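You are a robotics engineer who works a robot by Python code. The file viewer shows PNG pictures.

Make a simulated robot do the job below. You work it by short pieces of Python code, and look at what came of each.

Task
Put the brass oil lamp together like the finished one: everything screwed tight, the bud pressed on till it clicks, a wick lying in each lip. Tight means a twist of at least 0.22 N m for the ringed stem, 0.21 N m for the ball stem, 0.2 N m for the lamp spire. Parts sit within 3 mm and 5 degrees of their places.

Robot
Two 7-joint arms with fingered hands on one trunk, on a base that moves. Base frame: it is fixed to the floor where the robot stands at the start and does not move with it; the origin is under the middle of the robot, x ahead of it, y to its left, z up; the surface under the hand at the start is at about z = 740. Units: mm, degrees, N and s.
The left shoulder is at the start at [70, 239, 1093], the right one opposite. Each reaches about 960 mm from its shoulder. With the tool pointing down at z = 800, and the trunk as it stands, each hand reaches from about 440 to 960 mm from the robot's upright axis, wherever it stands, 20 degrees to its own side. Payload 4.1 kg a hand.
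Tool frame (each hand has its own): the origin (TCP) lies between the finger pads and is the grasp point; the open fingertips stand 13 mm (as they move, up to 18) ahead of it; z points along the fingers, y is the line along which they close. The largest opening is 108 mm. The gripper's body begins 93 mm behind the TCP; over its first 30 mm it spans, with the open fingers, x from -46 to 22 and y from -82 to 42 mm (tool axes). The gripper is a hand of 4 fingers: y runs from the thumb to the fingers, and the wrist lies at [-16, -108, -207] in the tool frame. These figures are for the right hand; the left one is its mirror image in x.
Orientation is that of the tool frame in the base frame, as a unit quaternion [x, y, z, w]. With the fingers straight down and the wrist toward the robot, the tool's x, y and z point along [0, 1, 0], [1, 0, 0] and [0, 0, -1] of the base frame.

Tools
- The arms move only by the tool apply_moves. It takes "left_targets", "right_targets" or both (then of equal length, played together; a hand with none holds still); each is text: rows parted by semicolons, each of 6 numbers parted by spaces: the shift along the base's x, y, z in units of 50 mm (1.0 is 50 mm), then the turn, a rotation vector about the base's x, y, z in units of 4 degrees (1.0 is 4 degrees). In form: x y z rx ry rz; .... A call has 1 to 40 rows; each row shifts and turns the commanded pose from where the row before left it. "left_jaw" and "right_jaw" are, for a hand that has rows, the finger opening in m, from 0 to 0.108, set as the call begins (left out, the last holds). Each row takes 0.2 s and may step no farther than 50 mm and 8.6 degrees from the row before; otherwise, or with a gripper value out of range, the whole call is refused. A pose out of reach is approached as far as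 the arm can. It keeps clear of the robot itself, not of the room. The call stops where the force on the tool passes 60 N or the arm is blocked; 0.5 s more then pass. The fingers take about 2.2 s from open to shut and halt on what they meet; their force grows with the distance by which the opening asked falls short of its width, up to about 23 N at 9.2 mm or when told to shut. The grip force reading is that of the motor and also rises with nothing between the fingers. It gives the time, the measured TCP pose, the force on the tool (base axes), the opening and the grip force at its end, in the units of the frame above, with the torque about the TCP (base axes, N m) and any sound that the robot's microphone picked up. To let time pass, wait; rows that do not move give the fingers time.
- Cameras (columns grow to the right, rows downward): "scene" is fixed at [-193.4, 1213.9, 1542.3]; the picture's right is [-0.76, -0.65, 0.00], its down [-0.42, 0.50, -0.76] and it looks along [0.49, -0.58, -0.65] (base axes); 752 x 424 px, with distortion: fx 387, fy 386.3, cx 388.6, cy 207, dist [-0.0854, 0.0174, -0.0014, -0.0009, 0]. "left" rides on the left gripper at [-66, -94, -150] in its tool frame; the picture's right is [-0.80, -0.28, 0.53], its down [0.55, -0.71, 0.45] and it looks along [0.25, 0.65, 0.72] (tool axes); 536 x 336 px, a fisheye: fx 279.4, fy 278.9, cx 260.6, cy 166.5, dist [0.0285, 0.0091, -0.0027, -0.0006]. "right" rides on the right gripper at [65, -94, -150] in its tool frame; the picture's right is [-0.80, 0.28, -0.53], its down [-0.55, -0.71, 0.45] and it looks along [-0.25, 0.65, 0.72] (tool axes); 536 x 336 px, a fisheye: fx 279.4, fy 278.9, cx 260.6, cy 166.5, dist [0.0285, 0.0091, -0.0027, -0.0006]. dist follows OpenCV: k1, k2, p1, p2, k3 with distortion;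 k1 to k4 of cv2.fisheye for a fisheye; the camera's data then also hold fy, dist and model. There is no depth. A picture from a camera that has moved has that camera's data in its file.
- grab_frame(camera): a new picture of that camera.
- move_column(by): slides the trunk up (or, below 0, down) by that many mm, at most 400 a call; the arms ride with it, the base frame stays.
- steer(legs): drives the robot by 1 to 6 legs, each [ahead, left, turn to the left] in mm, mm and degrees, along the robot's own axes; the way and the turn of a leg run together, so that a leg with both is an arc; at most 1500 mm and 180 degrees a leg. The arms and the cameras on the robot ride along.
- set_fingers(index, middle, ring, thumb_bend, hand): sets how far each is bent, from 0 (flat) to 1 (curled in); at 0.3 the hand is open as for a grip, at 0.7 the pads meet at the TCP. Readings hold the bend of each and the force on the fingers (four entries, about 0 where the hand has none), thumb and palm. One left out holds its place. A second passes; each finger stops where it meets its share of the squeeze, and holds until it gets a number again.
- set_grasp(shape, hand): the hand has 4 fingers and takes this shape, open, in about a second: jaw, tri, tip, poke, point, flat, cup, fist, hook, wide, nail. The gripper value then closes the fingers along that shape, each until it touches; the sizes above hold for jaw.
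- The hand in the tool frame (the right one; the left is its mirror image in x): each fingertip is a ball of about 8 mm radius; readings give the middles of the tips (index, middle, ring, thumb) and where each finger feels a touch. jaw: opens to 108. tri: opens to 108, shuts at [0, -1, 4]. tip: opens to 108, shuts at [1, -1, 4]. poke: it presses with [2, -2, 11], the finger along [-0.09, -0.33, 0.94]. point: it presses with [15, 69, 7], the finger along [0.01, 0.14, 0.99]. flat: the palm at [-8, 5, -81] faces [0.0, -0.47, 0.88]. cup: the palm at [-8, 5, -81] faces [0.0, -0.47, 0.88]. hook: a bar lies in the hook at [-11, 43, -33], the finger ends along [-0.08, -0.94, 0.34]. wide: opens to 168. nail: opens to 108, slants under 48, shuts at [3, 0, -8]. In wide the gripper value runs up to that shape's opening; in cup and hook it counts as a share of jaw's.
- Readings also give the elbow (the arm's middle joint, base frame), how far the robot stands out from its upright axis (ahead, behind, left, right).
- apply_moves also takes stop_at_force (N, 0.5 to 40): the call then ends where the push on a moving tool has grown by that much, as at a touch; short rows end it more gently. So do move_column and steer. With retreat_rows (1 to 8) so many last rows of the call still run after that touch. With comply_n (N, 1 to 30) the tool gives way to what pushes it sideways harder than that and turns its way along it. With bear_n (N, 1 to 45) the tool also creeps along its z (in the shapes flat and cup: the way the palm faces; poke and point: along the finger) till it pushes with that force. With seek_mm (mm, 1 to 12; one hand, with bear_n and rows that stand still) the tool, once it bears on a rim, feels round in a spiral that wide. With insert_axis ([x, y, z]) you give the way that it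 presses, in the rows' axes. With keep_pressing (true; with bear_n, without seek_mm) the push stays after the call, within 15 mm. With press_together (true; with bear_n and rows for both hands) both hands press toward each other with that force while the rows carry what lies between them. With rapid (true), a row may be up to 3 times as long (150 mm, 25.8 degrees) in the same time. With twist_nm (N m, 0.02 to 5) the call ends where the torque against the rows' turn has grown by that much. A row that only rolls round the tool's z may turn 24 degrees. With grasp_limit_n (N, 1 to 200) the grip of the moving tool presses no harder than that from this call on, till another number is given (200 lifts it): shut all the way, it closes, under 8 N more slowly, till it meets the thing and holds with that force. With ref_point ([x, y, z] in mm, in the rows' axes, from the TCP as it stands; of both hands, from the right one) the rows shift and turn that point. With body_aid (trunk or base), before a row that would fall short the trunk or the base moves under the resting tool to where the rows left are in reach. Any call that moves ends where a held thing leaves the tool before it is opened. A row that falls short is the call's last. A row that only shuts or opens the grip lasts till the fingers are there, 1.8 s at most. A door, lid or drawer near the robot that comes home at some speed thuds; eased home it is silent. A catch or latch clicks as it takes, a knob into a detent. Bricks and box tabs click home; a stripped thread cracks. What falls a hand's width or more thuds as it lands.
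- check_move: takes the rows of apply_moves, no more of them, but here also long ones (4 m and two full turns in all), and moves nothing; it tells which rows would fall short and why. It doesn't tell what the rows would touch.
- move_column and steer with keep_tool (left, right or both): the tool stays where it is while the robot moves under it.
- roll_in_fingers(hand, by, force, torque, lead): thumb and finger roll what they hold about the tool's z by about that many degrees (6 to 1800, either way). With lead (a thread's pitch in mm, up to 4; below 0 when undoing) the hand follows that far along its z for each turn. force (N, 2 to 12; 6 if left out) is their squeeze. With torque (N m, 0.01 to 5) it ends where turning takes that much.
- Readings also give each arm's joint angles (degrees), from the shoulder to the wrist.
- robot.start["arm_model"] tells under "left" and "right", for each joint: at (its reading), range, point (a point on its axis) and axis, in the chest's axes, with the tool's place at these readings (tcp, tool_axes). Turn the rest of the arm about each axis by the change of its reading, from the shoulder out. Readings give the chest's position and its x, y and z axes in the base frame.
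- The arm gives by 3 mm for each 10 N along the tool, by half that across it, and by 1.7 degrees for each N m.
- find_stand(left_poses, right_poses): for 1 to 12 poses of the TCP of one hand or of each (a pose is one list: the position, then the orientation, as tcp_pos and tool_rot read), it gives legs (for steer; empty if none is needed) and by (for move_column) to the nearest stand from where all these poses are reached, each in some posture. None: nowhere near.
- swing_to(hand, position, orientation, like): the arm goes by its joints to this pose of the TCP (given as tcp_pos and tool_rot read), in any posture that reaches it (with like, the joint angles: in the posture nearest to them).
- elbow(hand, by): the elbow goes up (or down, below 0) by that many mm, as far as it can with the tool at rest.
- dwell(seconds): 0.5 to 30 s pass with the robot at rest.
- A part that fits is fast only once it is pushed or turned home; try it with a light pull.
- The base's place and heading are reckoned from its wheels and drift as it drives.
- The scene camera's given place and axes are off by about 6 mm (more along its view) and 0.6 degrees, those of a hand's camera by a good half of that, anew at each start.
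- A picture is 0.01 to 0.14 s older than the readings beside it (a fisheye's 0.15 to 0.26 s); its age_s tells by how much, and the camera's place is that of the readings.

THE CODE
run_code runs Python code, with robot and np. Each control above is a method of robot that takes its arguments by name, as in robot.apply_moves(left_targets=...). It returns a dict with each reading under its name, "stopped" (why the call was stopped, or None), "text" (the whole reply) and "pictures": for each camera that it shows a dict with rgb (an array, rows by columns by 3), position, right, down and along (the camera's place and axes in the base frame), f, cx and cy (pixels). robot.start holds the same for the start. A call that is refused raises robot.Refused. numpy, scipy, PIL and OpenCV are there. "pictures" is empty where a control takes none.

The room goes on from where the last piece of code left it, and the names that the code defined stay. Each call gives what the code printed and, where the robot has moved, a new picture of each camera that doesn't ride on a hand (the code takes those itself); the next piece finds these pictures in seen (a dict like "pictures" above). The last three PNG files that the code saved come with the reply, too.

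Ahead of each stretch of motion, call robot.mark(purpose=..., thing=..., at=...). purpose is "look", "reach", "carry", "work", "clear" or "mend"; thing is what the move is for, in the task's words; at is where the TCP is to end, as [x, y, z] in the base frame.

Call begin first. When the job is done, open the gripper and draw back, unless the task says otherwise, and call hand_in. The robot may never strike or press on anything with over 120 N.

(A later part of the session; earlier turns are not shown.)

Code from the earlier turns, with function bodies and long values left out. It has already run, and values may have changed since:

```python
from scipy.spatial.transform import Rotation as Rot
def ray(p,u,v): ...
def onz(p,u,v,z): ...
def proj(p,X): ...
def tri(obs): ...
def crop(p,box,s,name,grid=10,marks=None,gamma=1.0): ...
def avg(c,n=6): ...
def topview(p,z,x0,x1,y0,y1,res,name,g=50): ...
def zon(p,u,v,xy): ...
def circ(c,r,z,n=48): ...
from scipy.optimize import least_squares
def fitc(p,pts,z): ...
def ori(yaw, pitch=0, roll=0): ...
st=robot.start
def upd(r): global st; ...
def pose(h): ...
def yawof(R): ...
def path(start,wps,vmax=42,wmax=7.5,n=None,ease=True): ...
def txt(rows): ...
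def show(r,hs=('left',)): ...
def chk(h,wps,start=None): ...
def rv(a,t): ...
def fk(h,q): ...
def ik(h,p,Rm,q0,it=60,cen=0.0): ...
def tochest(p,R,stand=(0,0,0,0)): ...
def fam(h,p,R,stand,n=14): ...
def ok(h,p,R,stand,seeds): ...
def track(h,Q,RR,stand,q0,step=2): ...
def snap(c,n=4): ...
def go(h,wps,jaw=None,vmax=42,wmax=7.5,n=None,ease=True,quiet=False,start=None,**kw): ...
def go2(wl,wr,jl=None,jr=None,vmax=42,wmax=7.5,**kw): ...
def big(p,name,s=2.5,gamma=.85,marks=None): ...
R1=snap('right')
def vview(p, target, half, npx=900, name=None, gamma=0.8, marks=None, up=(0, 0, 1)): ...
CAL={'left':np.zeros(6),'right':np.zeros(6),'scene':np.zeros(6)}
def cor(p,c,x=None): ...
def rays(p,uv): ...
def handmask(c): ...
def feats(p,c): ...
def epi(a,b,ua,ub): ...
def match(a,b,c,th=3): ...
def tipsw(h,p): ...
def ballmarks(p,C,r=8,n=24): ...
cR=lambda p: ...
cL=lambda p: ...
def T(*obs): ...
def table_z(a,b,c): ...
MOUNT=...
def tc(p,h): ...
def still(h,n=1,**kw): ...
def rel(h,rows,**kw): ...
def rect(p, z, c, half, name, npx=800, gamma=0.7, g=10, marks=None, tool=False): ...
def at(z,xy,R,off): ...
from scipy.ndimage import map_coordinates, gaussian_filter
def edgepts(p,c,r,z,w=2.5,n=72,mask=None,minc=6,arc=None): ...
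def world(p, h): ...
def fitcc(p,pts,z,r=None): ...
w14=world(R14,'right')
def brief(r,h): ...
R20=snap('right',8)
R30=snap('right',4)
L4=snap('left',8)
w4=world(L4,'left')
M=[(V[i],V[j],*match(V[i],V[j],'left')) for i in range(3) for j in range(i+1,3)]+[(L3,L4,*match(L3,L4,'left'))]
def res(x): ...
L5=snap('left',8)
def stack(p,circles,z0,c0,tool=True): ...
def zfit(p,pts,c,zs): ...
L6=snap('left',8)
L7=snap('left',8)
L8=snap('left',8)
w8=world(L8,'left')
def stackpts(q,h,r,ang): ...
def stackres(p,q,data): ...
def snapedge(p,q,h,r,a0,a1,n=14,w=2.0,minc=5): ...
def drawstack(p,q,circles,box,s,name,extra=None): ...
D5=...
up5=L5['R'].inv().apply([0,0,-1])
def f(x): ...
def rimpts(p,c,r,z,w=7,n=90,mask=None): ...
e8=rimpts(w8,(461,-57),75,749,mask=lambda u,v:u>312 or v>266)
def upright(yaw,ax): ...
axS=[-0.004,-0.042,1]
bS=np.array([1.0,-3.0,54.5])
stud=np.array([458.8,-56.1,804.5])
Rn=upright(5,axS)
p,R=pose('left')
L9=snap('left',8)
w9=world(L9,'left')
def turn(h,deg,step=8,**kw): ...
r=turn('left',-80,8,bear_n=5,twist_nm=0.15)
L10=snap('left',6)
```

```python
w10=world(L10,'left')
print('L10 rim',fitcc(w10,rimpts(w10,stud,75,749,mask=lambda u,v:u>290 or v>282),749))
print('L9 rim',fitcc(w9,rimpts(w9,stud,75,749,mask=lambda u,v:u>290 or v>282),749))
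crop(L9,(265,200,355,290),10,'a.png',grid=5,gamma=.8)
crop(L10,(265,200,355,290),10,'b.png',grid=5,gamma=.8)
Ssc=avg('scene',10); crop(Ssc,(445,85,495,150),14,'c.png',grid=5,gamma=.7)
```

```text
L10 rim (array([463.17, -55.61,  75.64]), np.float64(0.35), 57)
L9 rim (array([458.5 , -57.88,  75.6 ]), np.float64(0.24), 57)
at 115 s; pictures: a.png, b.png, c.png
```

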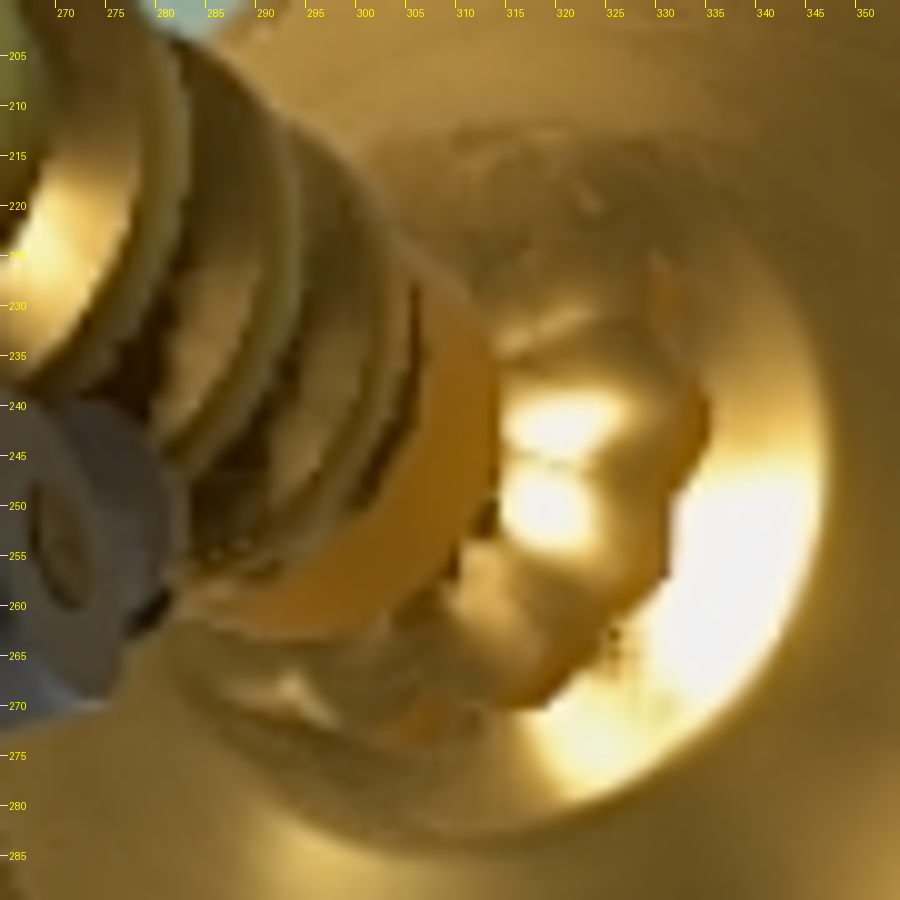

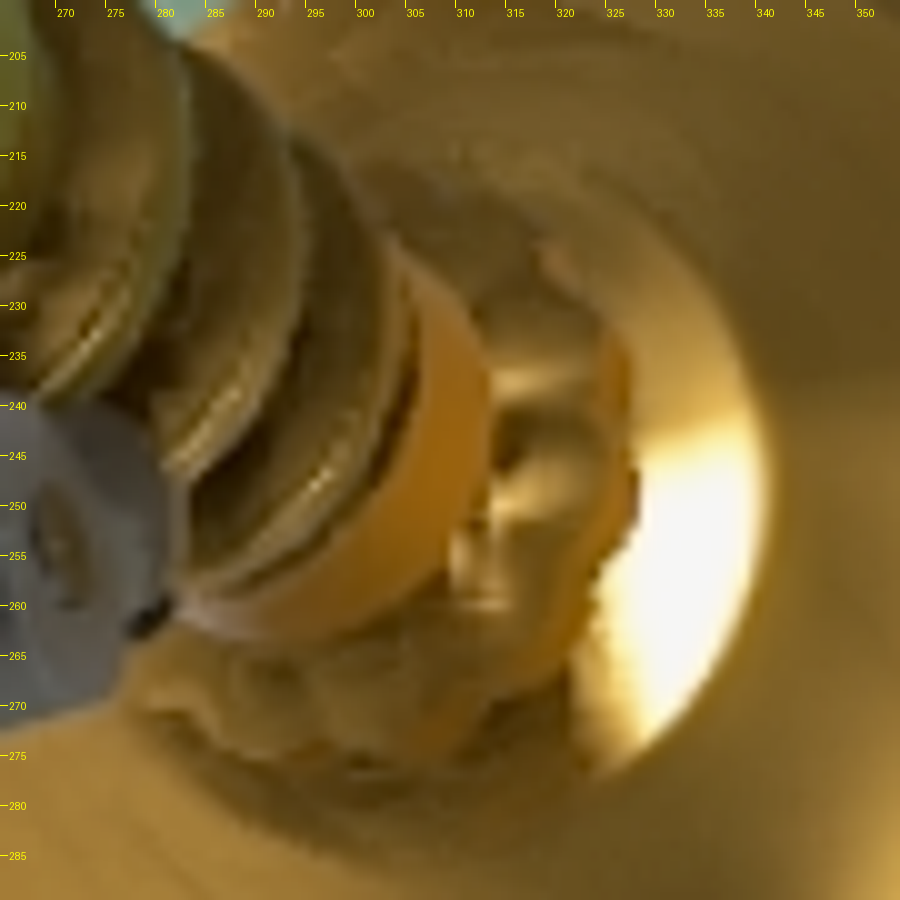

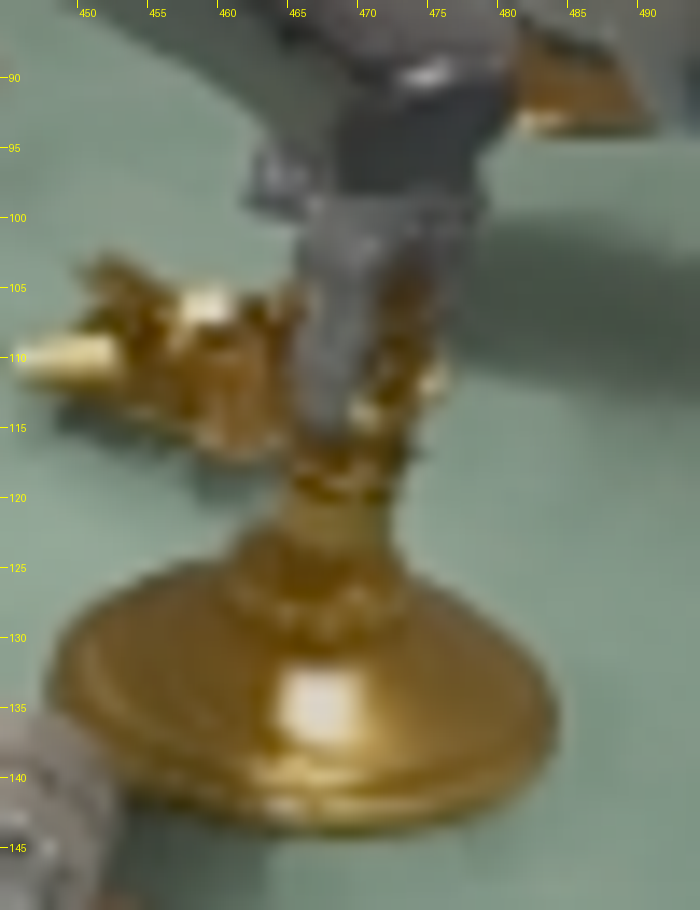

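```python
views=[(L8,rimpts(w8,stud,75,749,mask=lambda u,v:u>312 or v>266)),(L9,rimpts(w9,stud,75,749,mask=lambda u,v:u>290 or v>282)),(L10,rimpts(w10,stud,75,749,mask=lambda u,v:u>290 or v>282))]
def worldx(p,h,x,dp=np.zeros(6)):
    q=dict(p); m=MOUNT[h]; R=Rot.from_rotvec(np.radians(dp[3:]))*p['R']; q['position']=p['tcp']+dp[:3]+R.apply(m['position'])
    for k in ('right','down','along'): q[k]=R.apply(m[k])
    return cor(q,h,x)
def rimres(w,e,c,z,r):
    d=rays(w,e); o=w['position']; P=(o+d*((z-o[2])/d[:,2])[:,None])[:,:2]; return np.linalg.norm(P-c,axis=1)-r
def res(x):
    out=[x[:3]/[2,2,3],x[3:6]/.25,[(x[8]-749.5)/2]]
    for i,(p,e) in enumerate(views):
        dp=x[9+6*i:15+6*i]; out+= [dp[:3]/.8,dp[3:]/.15,rimres(worldx(p,'left',x[:6],dp),e,x[6:8],x[8],75.3)/.8]
    out+=[epi(cor(a,'left',x[:6]),cor(b,'left',x[:6]),ua,ub)/2.0 for a,b,ua,ub in M if len(ua)]
    q=dict(L4); q.update(MOUNT['left']); q=cor(q,'left',x[:6])
    out.append((proj(q,[[-9.1,40.6,4.4],[9.1,40.3,4.6],[5.6,-40.8,2.9]])-[[256.8,175],[237.5,188],[277,281.5]]).ravel()/2.0)
    return np.concatenate(out)
s=least_squares(res,np.r_[CAL['left'],462,-59,749.5,np.zeros(18)],loss='soft_l1'); print(s.x[:9].round(2),s.x[9:].reshape(3,6).round(2))
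CAL['left']=s.x[:6].copy()
bot10=[(305,225),(311,231),(313.6,239),(313.3,247),(309,255.5),(302,261.3),(294,263.7),(286,262.3)]
bot9=[(305,224),(311,229.5),(314.4,238),(314.3,247),(310.5,255),(303,261),(294,263.5),(286,262)]
for nm,p,b,(_,e) in (('L9',L9,bot9,views[1]),('L10',L10,bot10,views[2])):
    w=world(p,'left')
    zs=np.arange(742,758,.25); z=zs[np.argmin([abs(fitcc(w,e,z)[0][2]-75.3) for z in zs])]
    print(nm,'tcp',p['tcp'],'rim z',z,fitcc(w,e,z)[0],'stem bottom',fitcc(w,b,z+55.5),fitcc(w,b,z+55.5,16.8))
```

```text
[ 1.1400e+00 -3.3000e+00  9.0000e-01 -5.1000e-01  4.0000e-02 -9.0000e-02
  4.6158e+02 -5.8180e+01  7.4892e+02] [[ 0.25 -0.36  0.4  -0.09 -0.01  0.01]
 [ 0.37  0.72  0.01  0.01  0.05  0.  ]
 [-0.83 -0.21 -0.3   0.17  0.03 -0.  ]]
L9 tcp [458.9 -56.4 854.9] rim z 749.25 [461.16 -58.99  75.26] stem bottom (array([458.23, -57.22,  17.04]), np.float64(0.24), 8) (array([457.97, -57.38]), np.float64(0.2), 8)
L10 tcp [459.4 -56.1 854.8] rim z 749.25 [462.51 -58.39  75.3 ] stem bottom (array([459.12, -55.57,  16.87]), np.float64(0.14), 8) (array([459.06, -55.51]), np.float64(0.12), 8)
at 115 s; pictures: none, as the robot has not moved
```

```python
robot.mark(purpose='carry',thing='ringed stem onto the base stud',at=[462.8,-59,850])
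r=rel('left',[(0.5,-.4,1.5),(1.7,-1.5,.5),(1.2,-1.0,0)]); brief(r,'left')
r=rel('left',[(0,0,-1.5)]*8,stop_at_force=3.5); brief(r,'left')
L11=snap('left',8); crop(L11,(200,170,355,290),7,'a.png',grid=5,gamma=.8)
```

```text
t 116.1 [463.1, -58.0, 855.0] yaw -74.8 F [0.2, 1.0, -5.3] mean None T [0.02, 0.0, -0.02] gap 21.4 grip 22.8 touch [[-8.5, 15.5, 1.2], [5.2, 12.2, 11.5], None, [-0.2, -18.0, -0.2]]  []
t 117.3 [462.6, -58.3, 854.7] yaw -74.8 F [0.1, 1.0, -4.6] mean None T [-0.01, 0.0, -0.01] gap 21.7 grip 22.9 touch [[-9.2, 14.4, 2.7], [5.1, 12.9, 10.9], None, [-0.1, -18.4, -1.0]] stopped in row 3 (left hand): the force on the tool changed by as much as was asked; the commanded pose now lies on the row's line, as far along as the tool got []
at 117 s; pictures: scene, a.png
```

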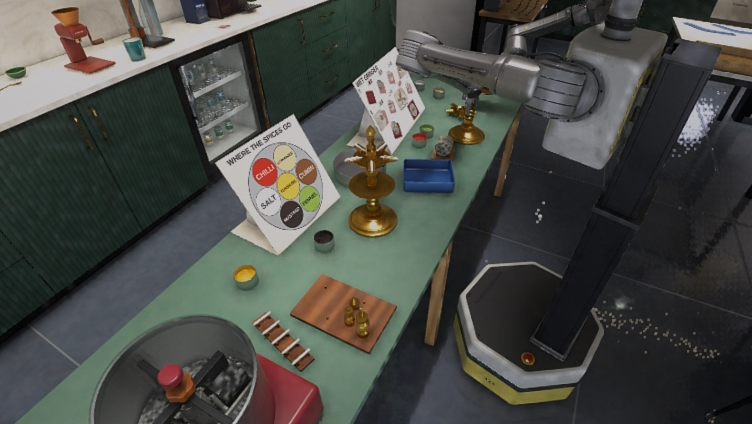

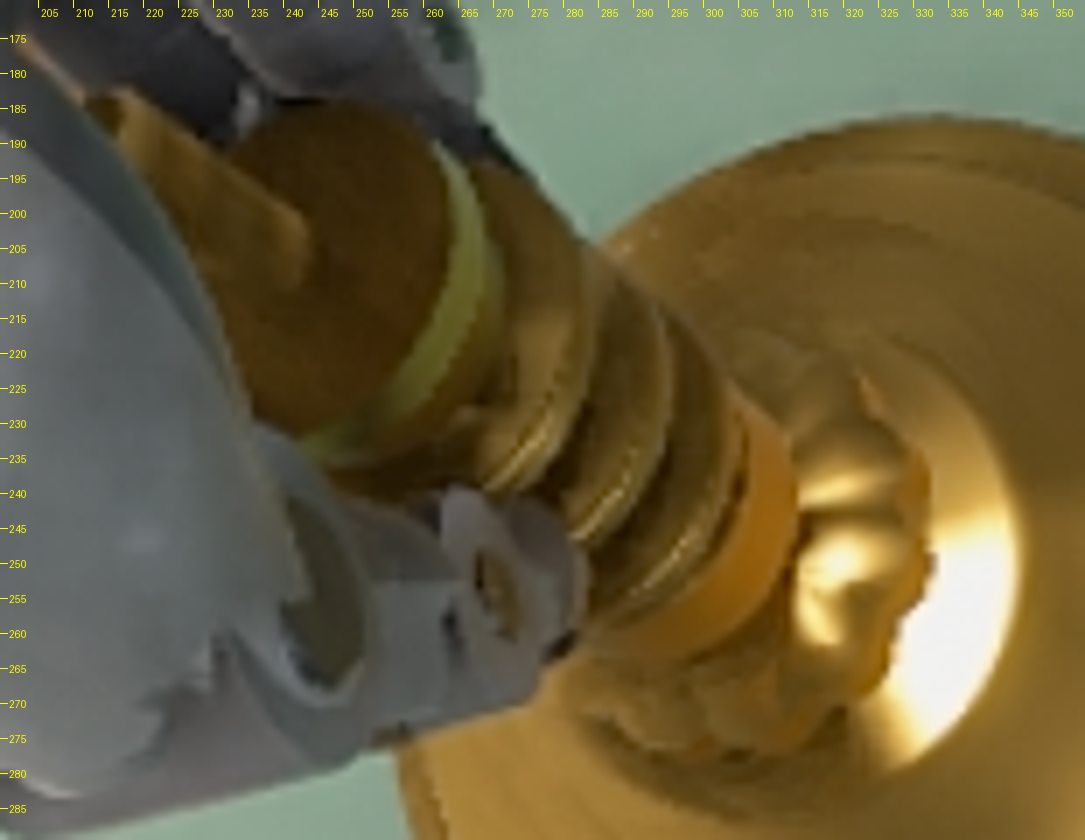

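```python
def rimfit(p,h='left',c=(462,-58.5),mask=lambda u,v:u>290 or v>282,z0=749):
    w=world(p,h); e=rimpts(w,c,75,z0,mask=mask); zs=np.arange(z0-10,z0+10,.25); z=zs[np.argmin([abs(fitcc(w,e,z)[0][2]-75.3) for z in zs])]
    return np.r_[fitcc(w,e,z)[0][:2],z]
t5=tc(L5,'left')
def f(x): return np.r_[stackres(t5,[x[0],x[1],-15.0,up5[0],up5[1]],[(0,x[2],D5['top']),(x[3],x[2],D5['flange']),(x[4],x[5],D5['bot'])])]
s=least_squares(f,[1.7,1.5,16.2,8,75,17]); MS=s.x; print('model',s.x.round(2))
def stemfit(p,q0,show=None):
    t=tc(p,'left'); q=np.array(q0,float)
    for w in (3.5,2.0,1.5):
        D=[(0,MS[2],np.r_[snapedge(t,q,0,MS[2],60,290,22,w)]),(MS[4],MS[5],snapedge(t,q,MS[4],MS[5],165,300,14,w))]
        s=least_squares(lambda q:np.r_[stackres(t,q,D),(q[2]+24.5)/.5],q,loss='soft_l1',f_scale=.5); q=s.x
    if show: drawstack(t,q,[(0,MS[2]),(MS[4],MS[5])],(200,170,330,280),8,show,extra=np.r_[D[0][2],D[1][2]])
    return q,stackpts(q,MS[4],0,np.zeros(1))[0],np.median(np.abs(s.fun))
for nm,p in (('L6',L6),('L7',L7),('L8',L8),('L9',L9),('L10',L10),('L11',L11)):
    q,b,e=stemfit(p,[-2,0,-24.5,0,-.02],'a.png' if nm=='L11' else None); a=p['R'].apply([q[3],q[4],1])
    print(nm,q.round(3),'bottom tool',b.round(1),'world',(p['tcp']+p['R'].apply(b)).round(1),'lean world deg',np.degrees(a[:2]).round(1),round(e,2),rimfit(p).round(1) if nm in('L9','L10','L11') else '')
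```

```text
model [-1.88  1.54 15.51  7.89 75.07 16.67]
L6 [-1.934e+00  2.088e+00 -2.472e+01  1.600e-02 -5.000e-02] bottom tool [-0.7 -1.6 50.2] world [315.9 851.8 751.4] lean world deg [-2.7  0.9] 0.29 
L7 [ -1.932  -0.218 -24.532   0.027  -0.028] bottom tool [ 0.1 -2.3 50.5] world [316.6 853.5 799.6] lean world deg [-1.6  1.6] 0.11 
L8 [-3.4520e+00  1.2990e+00 -2.4505e+01  2.2000e-02 -5.4000e-02] bottom tool [-1.8 -2.7 50.4] world [465.9 -34.1 838.3] lean world deg [-3.2  0.8] 0.29 
L9 [-1.8490e+00  2.2990e+00 -2.4679e+01  4.0000e-03 -7.4000e-02] bottom tool [-1.5 -3.2 50.2] world [457.7 -57.8 804.6] lean world deg [-2.1  0.4] 0.4 [461.3 -58.9 749. ]
L10 [ -2.635   2.053 -24.874   0.03   -0.062] bottom tool [-0.4 -2.6 50. ] world [459.1 -55.6 804.7] lean world deg [1.6 1.7] 0.3 [462.5 -58.2 749.5]
L11 [ -3.43    1.512 -24.677   0.042  -0.054] bottom tool [-0.3 -2.6 50.2] world [462.4 -57.7 804.4] lean world deg [2.4 1.6] 0.35 [462.5 -58.4 749.2]
at 117 s; pictures: a.png
```

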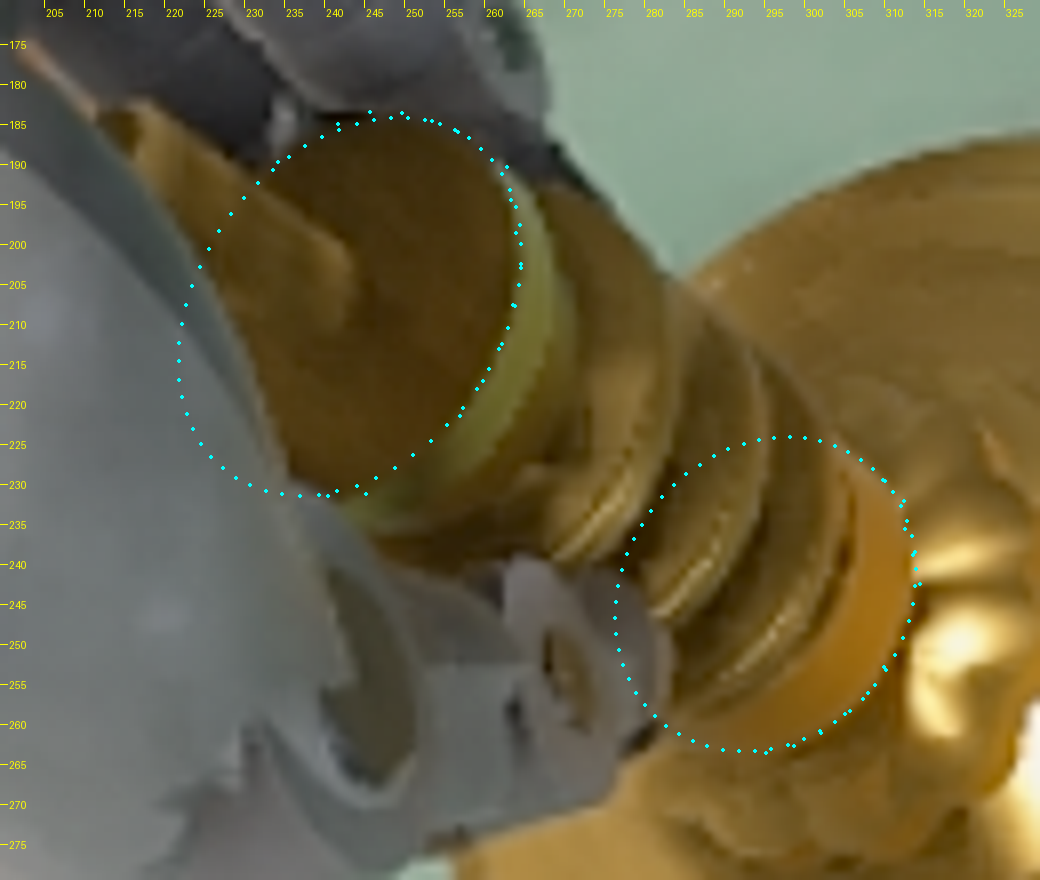

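```python
p,R=pose('left'); b=R.apply([-0.3,-2.6,50.2])
a=np.array([np.radians(2.2),np.radians(1.2),-1.]); a/=np.linalg.norm(a); c=np.degrees(np.cross(a,[0,0,-1.])); print(c)
r=rel('left',[np.r_[0,-.2,0,c/2]]*2,ref_point=list(b)); brief(r,'left')
robot.mark(purpose='work',thing='ringed stem: seat on the stud',at=[464,-58,851])
r=still('left',3,bear_n=8,seek_mm=3,insert_axis=[0,0,-1]); brief(r,'left'); print(r['text'][:400])
L12=snap('left',8); q,b,e=stemfit(L12,[-2,0,-24.5,0,-.02],'a.png'); p=L12
print(q.round(3),'world',(p['tcp']+p['R'].apply(b)).round(1),np.degrees(p['R'].apply([q[3],q[4],1])[:2]).round(1),rimfit(p).round(1))
```

```text
[-1.19885385  2.19789872  0.        ]
t 118.2 [464.3, -57.5, 853.3] yaw -74.8 F [-0.5, -0.5, -4.9] mean None T [-0.02, -0.03, 0.0] gap 21.7 grip 23.3 touch [[-9.3, 14.9, 2.3], [4.9, 12.8, 10.6], None, [-0.7, -18.1, -1.4]]  []
t 135.7 [465.1, -58.9, 847.8] yaw -74.9 F [1.3, -2.6, 3.7] mean [1.2, -0.59, 0.54] T [0.05, 0.0, -0.02] gap 21.5 grip 22.9 touch [[-9.3, 15.8, 0.6], [5.1, 13.3, 11.2], None, [-0.5, -18.5, 0.6]]  ['the left tool went since the first touch: [0.8, -0.3, -0.1]']
clock: 135.7
left_tcp_pos: [465.1, -58.9, 847.8]
left_tool_rot: [0.991, 0.131, -0.016, 0.027]
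left_contact_force: [1.3, -2.6, 3.7]
left_mean force: [1.2, -0.59, 0.54]
left_torque: [0.05, 0.0, -0.02]
left_finger_gap: 21.5
left_grasp_force: 22.9
left_shape: tri
left_bend: [0.63, 0.64, 1.0, 0.59]
left_finger forces: [18.5, 16.2, 0.0, 0.0, 27.0, 0.1]
left_fingertips: [[-10.9, 16.5, 3.9], [9.2, 15.7, 4
[ -3.476   1.768 -24.944   0.043  -0.062] world [462.9 -59.1 797.9] [0.  0.8] [462.1 -57.3 748.5]
at 136 s; pictures: scene, a.png
```

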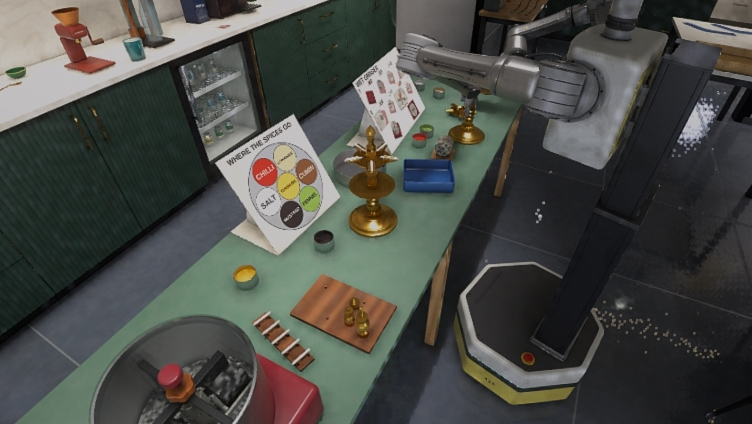

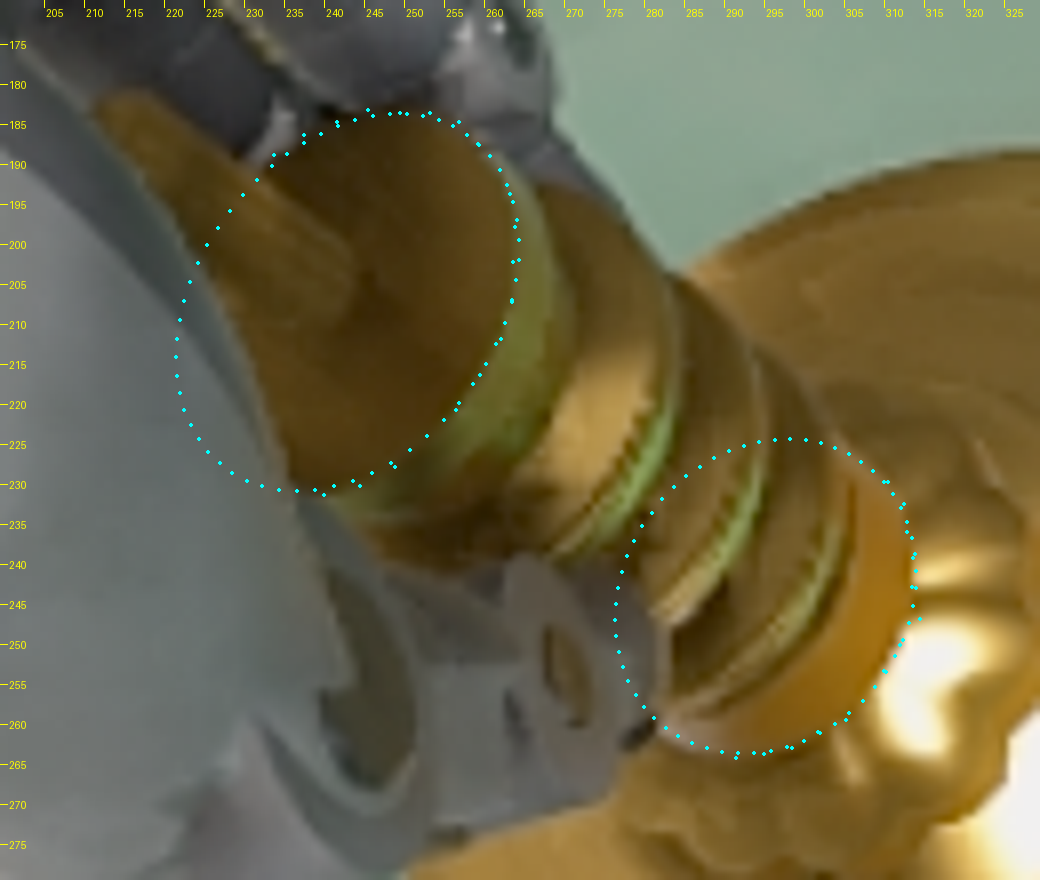

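```python
robot.mark(purpose='work',thing='ringed stem: screw on',at=[464,-58,843])
p,R=pose('left')
print(robot.check_move(left_targets=txt([(0,0,0,0,0,-8)]*14))['text'].split('\n')[0])
ref=R.apply([-1.5,-.5,5])
r=rel('left',[(-.2,.3,0,0,0,-8)]*2+[(0,0,0,0,0,-8)]*9,bear_n=3,twist_nm=0.15,ref_point=list(ref)); brief(r,'left'); print(r['left_joint angles'],r['left_elbow'],[l for l in r['text'].split('\n') if 'allow' in l])
L13=snap('left',8); q,b,e=stemfit(L13,q,'a.png'); p=L13
print(q.round(3),'world',(p['tcp']+p['R'].apply(b)).round(1),np.degrees(p['R'].apply([q[3],q[4],1])[:2]).round(1),rimfit(p).round(1)); big(L13,'b.png')
```

```text
left hand would fall short: row 10, 11, 12, 13, 14 (row 10: joint 3 at its end (1 is at the shoulder); short by 2.0 mm and 4.0 degrees; no clear posture reaches the last pose from here; it does with the base 71.0 mm ahead and -71.0 to the left; it does with the tool turned by [-4.0, -30.0, -1.0] degrees about the base axes; with body_aid the robot looks for a place from which the rows are in reach)
t 136.8 [465.6, -59.4, 848.0] yaw -87.3 F [-4.1, -0.8, -3.6] mean None T [0.08, 0.04, 0.04] gap 21.0 grip 22.6 touch [[-10.2, 15.5, 0.6], [5.0, 12.0, 12.0], None, [1.1, -18.0, 0.1]]  ["left hand out of reach, approached as far as the arm can: row 2 (row 2: the arm can't take that pose from this posture; short by 0.0 mm and 4.0 degrees)"]
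[102.9, 9.9, -117.5, 90.9, 85.1, -4.4, 23.2] [398.7, 314.9, 1267.5] ["left joints allow a turn about the tool's z of: [0.0, 0.0]"]
[ -4.137   2.12  -24.717   0.048  -0.065] world [463.  -59.4 797.9] [0.3 0.8] [462.8 -57.7 748.2]
at 137 s; pictures: scene, a.png, b.png
```

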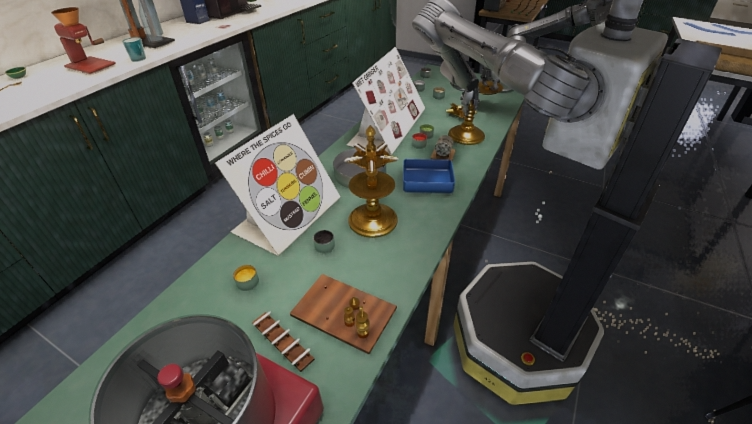

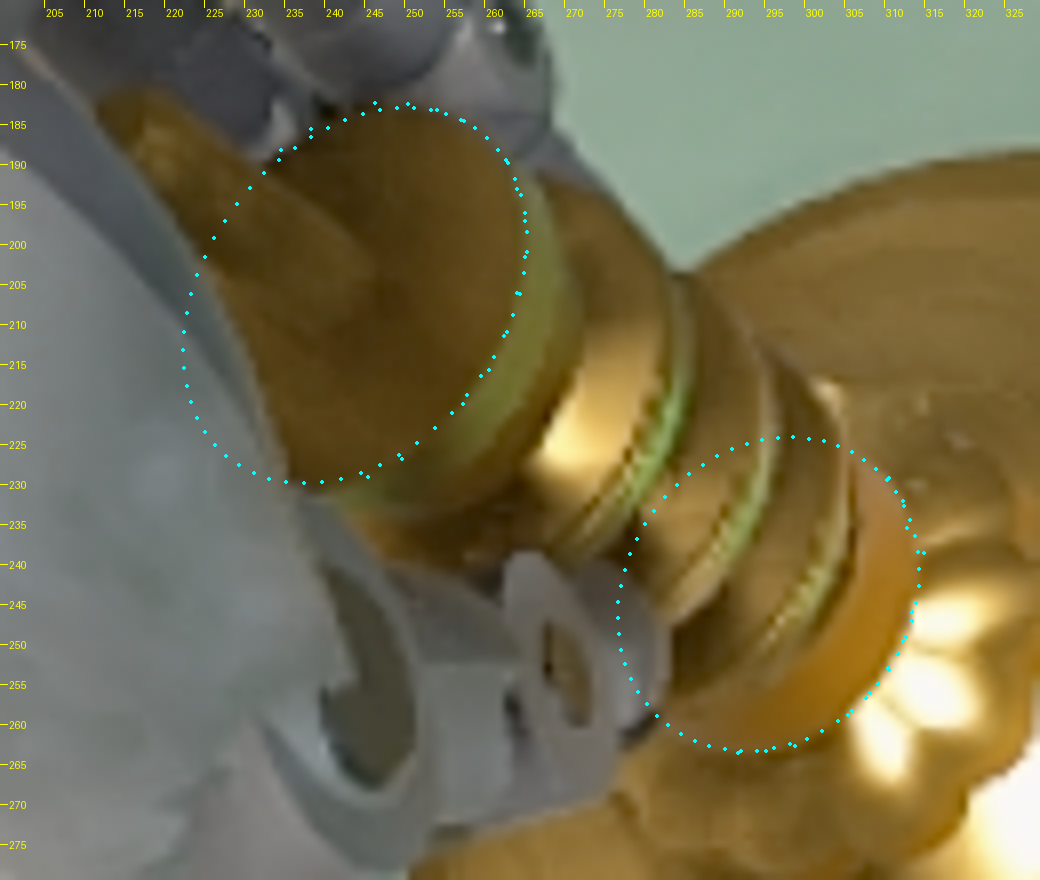

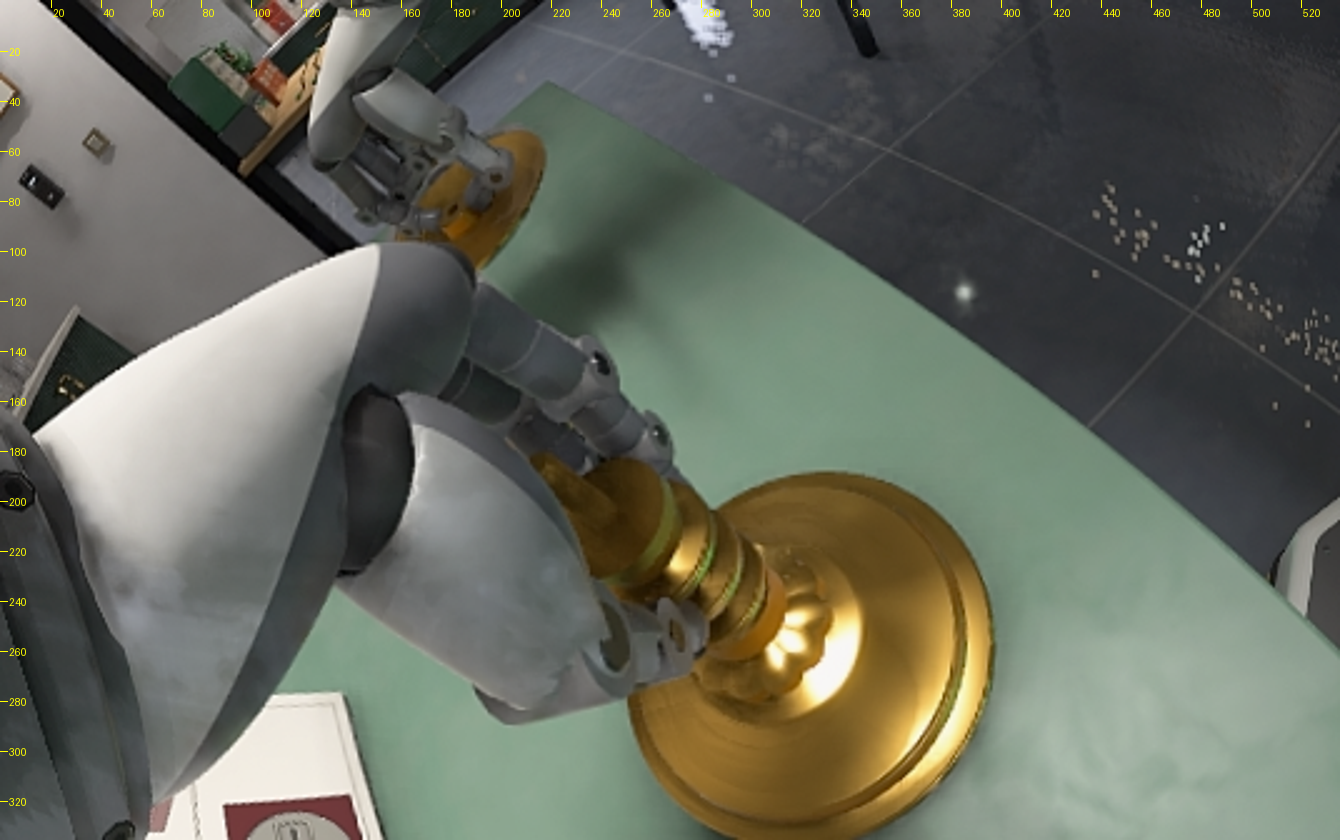

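```python
AX=np.array([462.5,-58.2])
def toward(h,p1,R1,n):
    p,R=pose(h); return [np.r_[(np.array(p1)-p)/n,np.degrees((R1*R.inv()).as_rotvec())/n]]*n
r=still('left',1,left_jaw=0.050); brief(r,'left')
y0=yawof(pose('left')[1])
rows=toward('left',[AX[0],AX[1],848.5],ori(y0+13),2)+[(0,0,0,0,0,d) for d in (14,20,22,22,20,14,7)]
print(robot.check_move(left_targets=txt(rows))['text'].split('\n')[0])
r=rel('left',rows); brief(r,'left'); print(r['left_joint angles'],r['left_elbow'],[l for l in r['text'].split('\n') if 'allow' in l])
print(robot.check_move(left_targets=txt([(0,0,0,0,0,-12)]*19))['text'].split('\n')[0])
L14=snap('left',8); q,b,e=stemfit(L14,[-1,0,-24.5,0,0],'a.png'); p=L14
print(q.round(3),'world',(p['tcp']+p['R'].apply(b)).round(1),np.degrees(p['R'].apply([q[3],q[4],1])[:2]).round(1),rimfit(p).round(1)); big(L14,'b.png')
```

```text
t 140.2 [463.0, -59.0, 848.5] yaw -87.2 F [-0.4, 0.9, 0.6] mean [0.02, -0.07, -0.24] T [0.0, 0.01, -0.02] gap 50.4 grip 0.2 touch None  []
every row is in reach
t 143.2 [466.0, -57.0, 847.9] yaw 44.5 F [0.8, -0.9, 0.1] mean None T [0.01, 0.02, 0.02] gap 50.4 grip 0.1 touch None  []
[89.1, -11.6, -93.9, 72.1, 66.7, -100.8, 148.2] [345.5, 212.0, 1153.3] ["left joints allow a turn about the tool's z of: [200.0, -20.0]"]
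left hand would fall short: row 18, 19 (row 18: joint 3 at its end (1 is at the shoulder); short by 3.0 mm and 12.0 degrees; no clear posture reaches the last pose from here; it does with the base 71.0 mm ahead and -71.0 to the left; it does with the tool turned by [-2.0, -30.0, 0.0] degrees about the base axes; with body_aid the robot looks for a place from which the rows are in reach)
[-7.8100e-01 -7.2300e-01 -2.4462e+01  1.2000e-02  1.1000e-02] world [466.1 -56.9 797.3] [0.1 0.9] [461.3 -58.9 747.2]
at 143 s; pictures: scene, a.png, b.png
```

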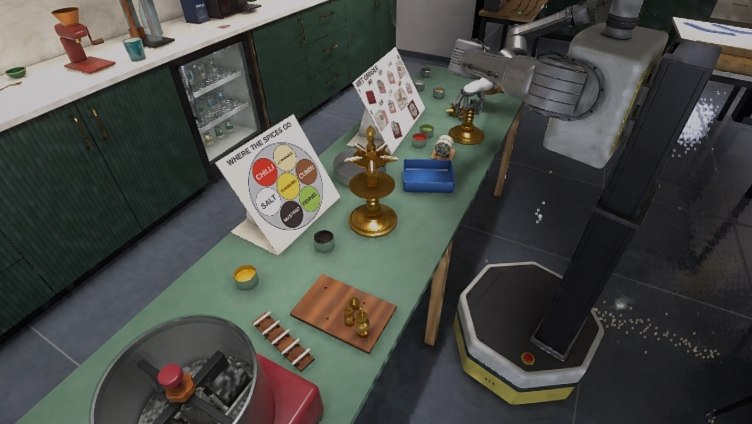

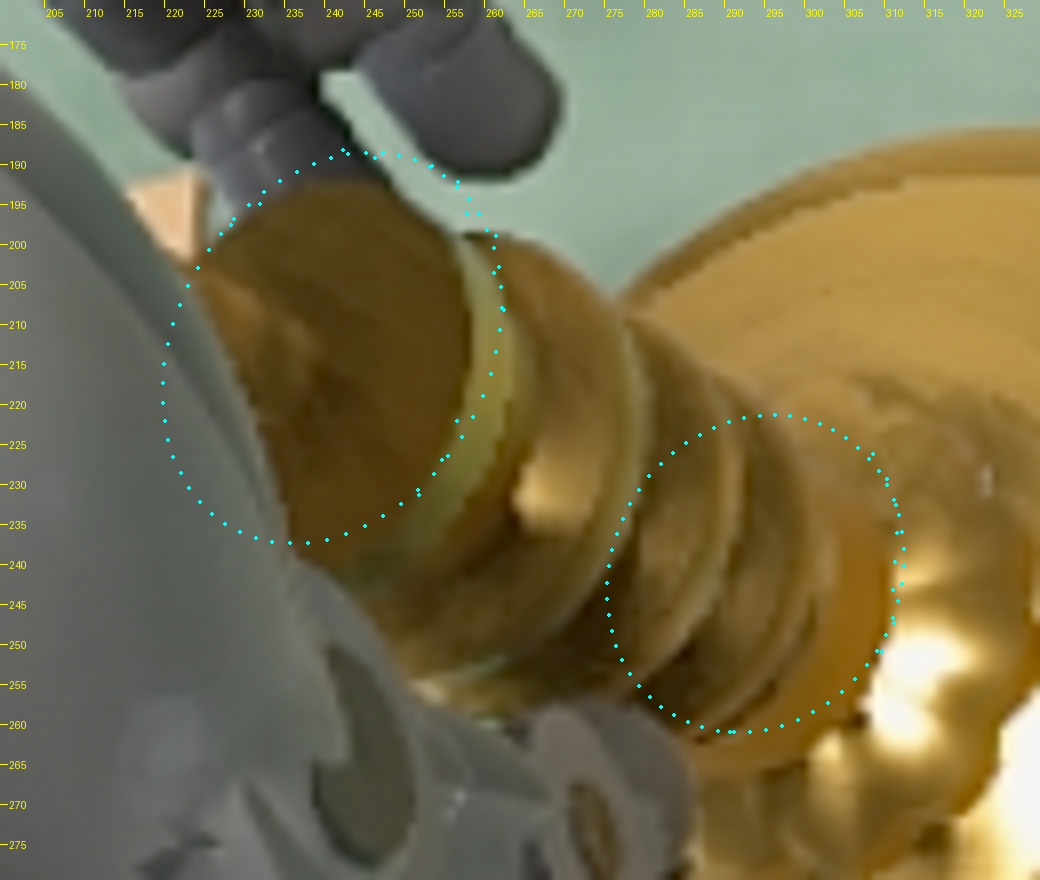

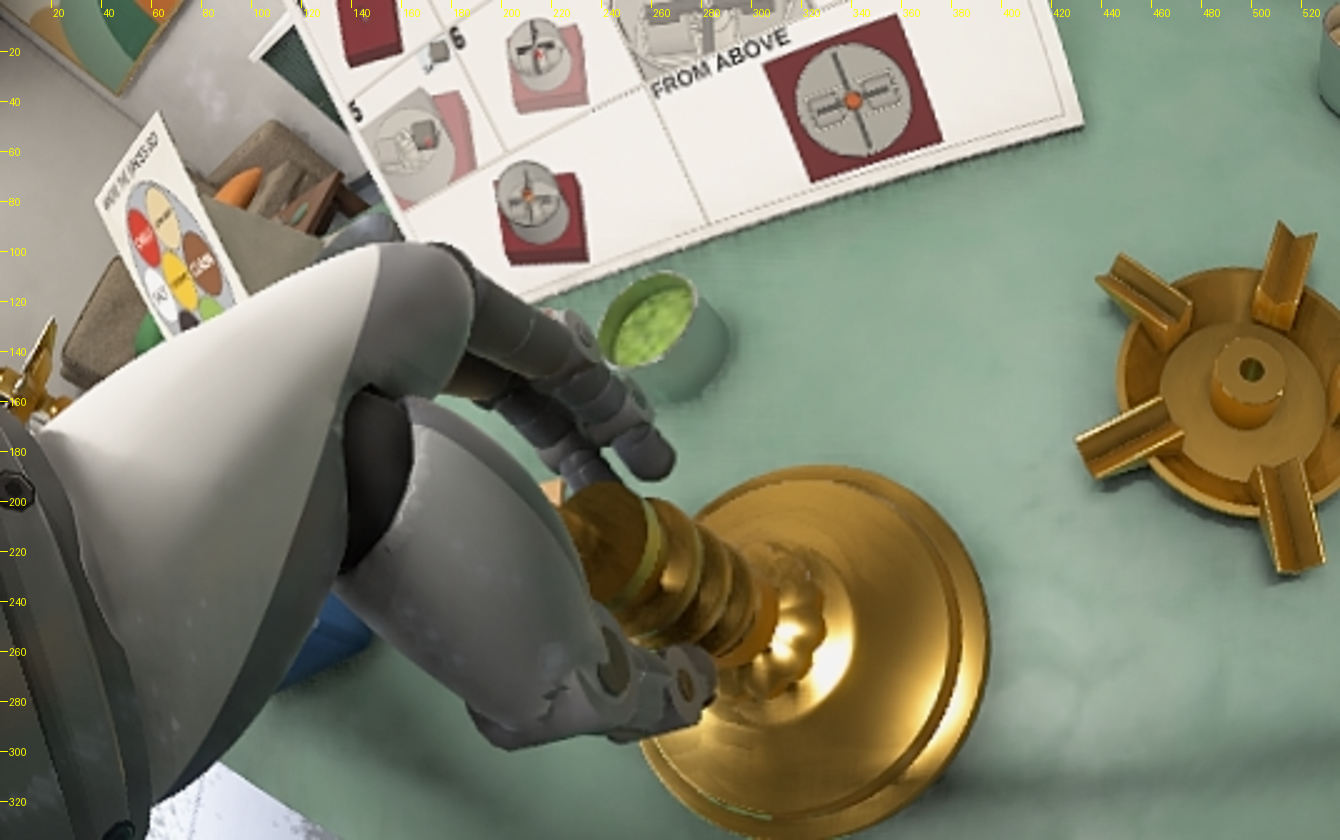

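```python
r=rel('left',[(-2,-.7,0),(-2,-.7,0)]+[(0,0,0)]*5,left_jaw=0.0); brief(r,'left')
r=rel('left',[(0,0,0,0,0,d) for d in [-6,-10]+[-12]*13+[-10,-6]],twist_nm=0.15); brief(r,'left'); print(r['left_joint angles'],r['left_elbow'],[l for l in r['text'].split('\n') if 'allow' in l])
def look(nm='a.png',q0=(-1,0,-24.5,0,0)):
    p=snap('left',8); q,b,e=stemfit(p,q0,nm)
    print(q.round(3),'world',(p['tcp']+p['R'].apply(b)).round(1),np.degrees(p['R'].apply([q[3],q[4],1])[:2]).round(1),rimfit(p).round(1)); return p
L15=look(); big(L15,'b.png')
```

```text
t 145.1 [460.7, -57.5, 849.1] yaw 44.4 F [0.3, 1.5, 1.7] mean [0.82, 0.7, 0.98] T [0.12, -0.13, 0.01] gap 24.7 grip 9.7 touch [[-8.1, 13.9, 6.8], [7.3, 15.5, 8.5], None, [-0.1, -17.6, -3.7]]  []
t 149.0 [462.3, -58.7, 847.8] yaw -143.7 F [5.2, -4.1, 0.7] mean None T [-0.26, 0.33, 0.03] gap 22.5 grip 23.2 touch [[-7.0, 14.8, 4.2], [7.0, 14.6, 9.4], None, [2.0, -18.4, -5.5]]  []
[101.1, -6.5, -139.9, 46.2, 16.0, 63.7, 56.9] [368.3, 232.2, 1214.9] ["left joints allow a turn about the tool's z of: [10.0, -200.0]"]
[-1.081e+00 -1.400e-02 -2.458e+01  3.500e-02 -5.000e-03] world [463.1 -60.2 797.4] [ 0.9 -2. ] [464.3 -58.5 748.8]
at 149 s; pictures: scene, a.png, b.png
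```

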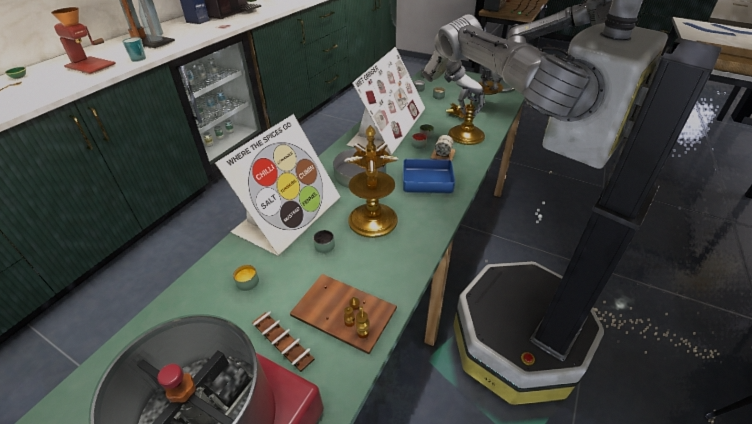

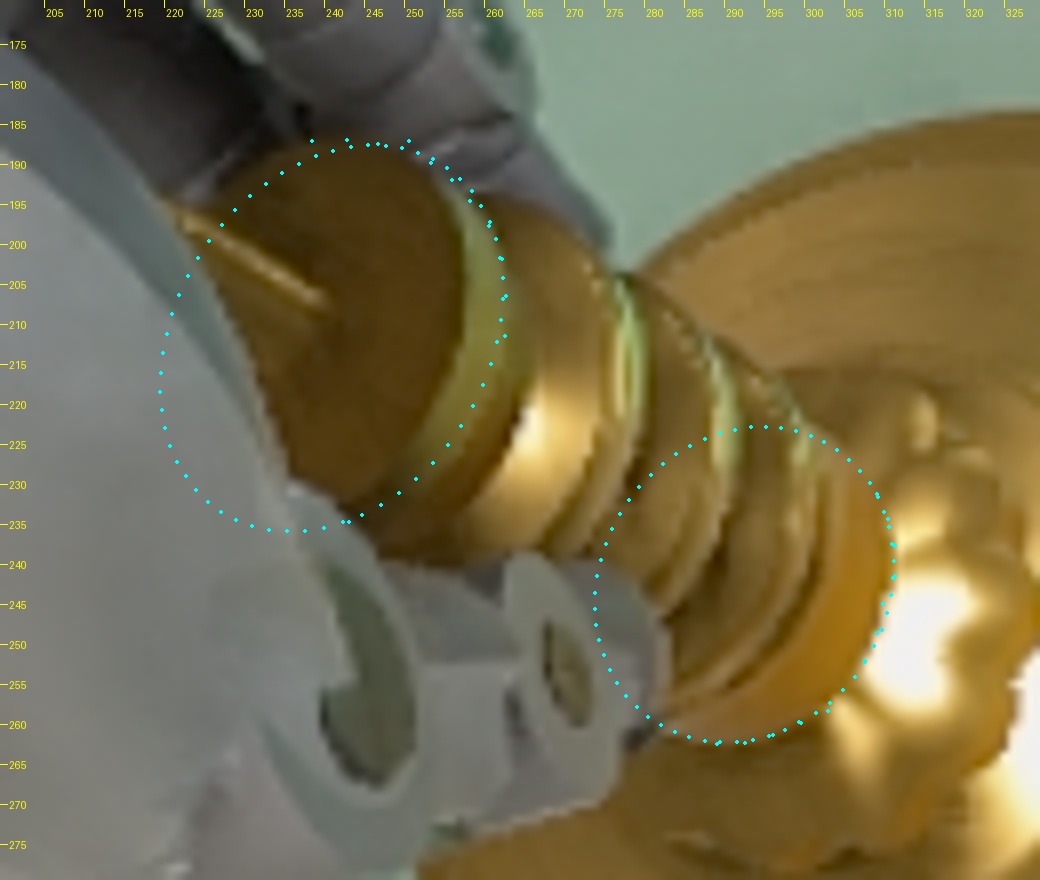

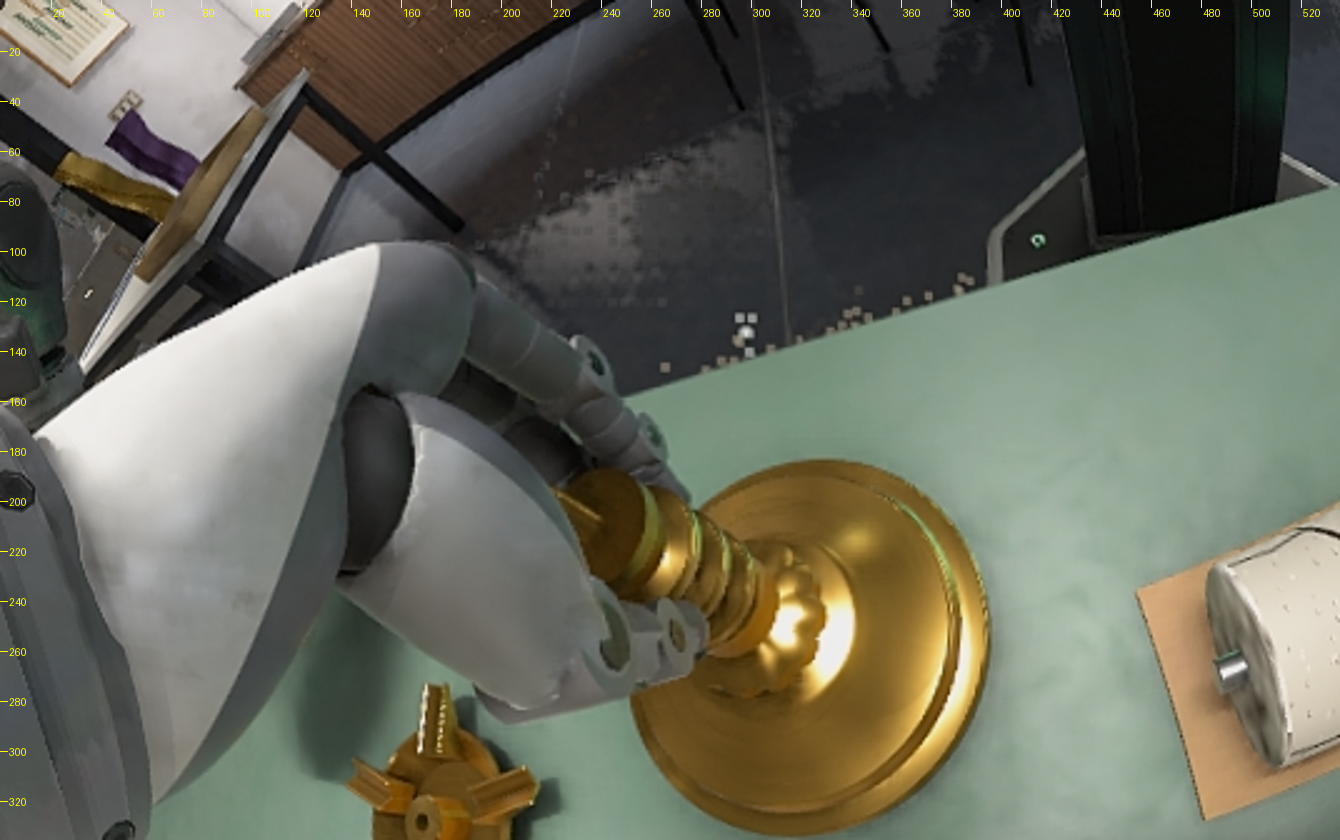

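```python
def footz(p,r=16.67,z0=797,name=None,arc=(175,290),rim=None):
    rf=rimfit(p) if rim is None else rim; t=tc(p,'left'); Ri=p['R'].inv(); dn=Ri.apply([0,0,-1.])
    def qq(z): return [*Ri.apply(np.array([rf[0],rf[1],z])-p['tcp']),dn[0]/dn[2],dn[1]/dn[2]]
    z=z0+rf[2]-749
    for w in (3,1.8):
        e=snapedge(t,qq(z),0,r,*arc,16,w)
        s=least_squares(lambda x:stackres(t,qq(x[0]),[(0,r,e)]),[z],loss='soft_l1',f_scale=.3); z=s.x[0]
    if name: drawstack(t,qq(z),[(0,r)],(270,210,335,275),9,name,extra=e)
    return round(z-rf[2]+749,2),round(np.median(np.abs(s.fun)),2),len(e)
for nm,p in (('L11',L11),('L12',L12),('L13',L13),('L14',L14),('L15',L15)): print(nm,footz(p,z0=804 if nm=='L11' else 797,name=nm+'.png' if nm in('L12','L14','L15') else None))
```

```text
L11 (np.float64(802.85), np.float64(0.42), 13)
L12 (np.float64(801.5), np.float64(0.54), 16)
L13 (np.float64(801.73), np.float64(0.4), 14)
L14 (np.float64(801.82), np.float64(0.4), 14)
L15 (np.float64(801.23), np.float64(0.65), 16)
at 149 s; pictures: L12.png, L14.png, L15.png
```

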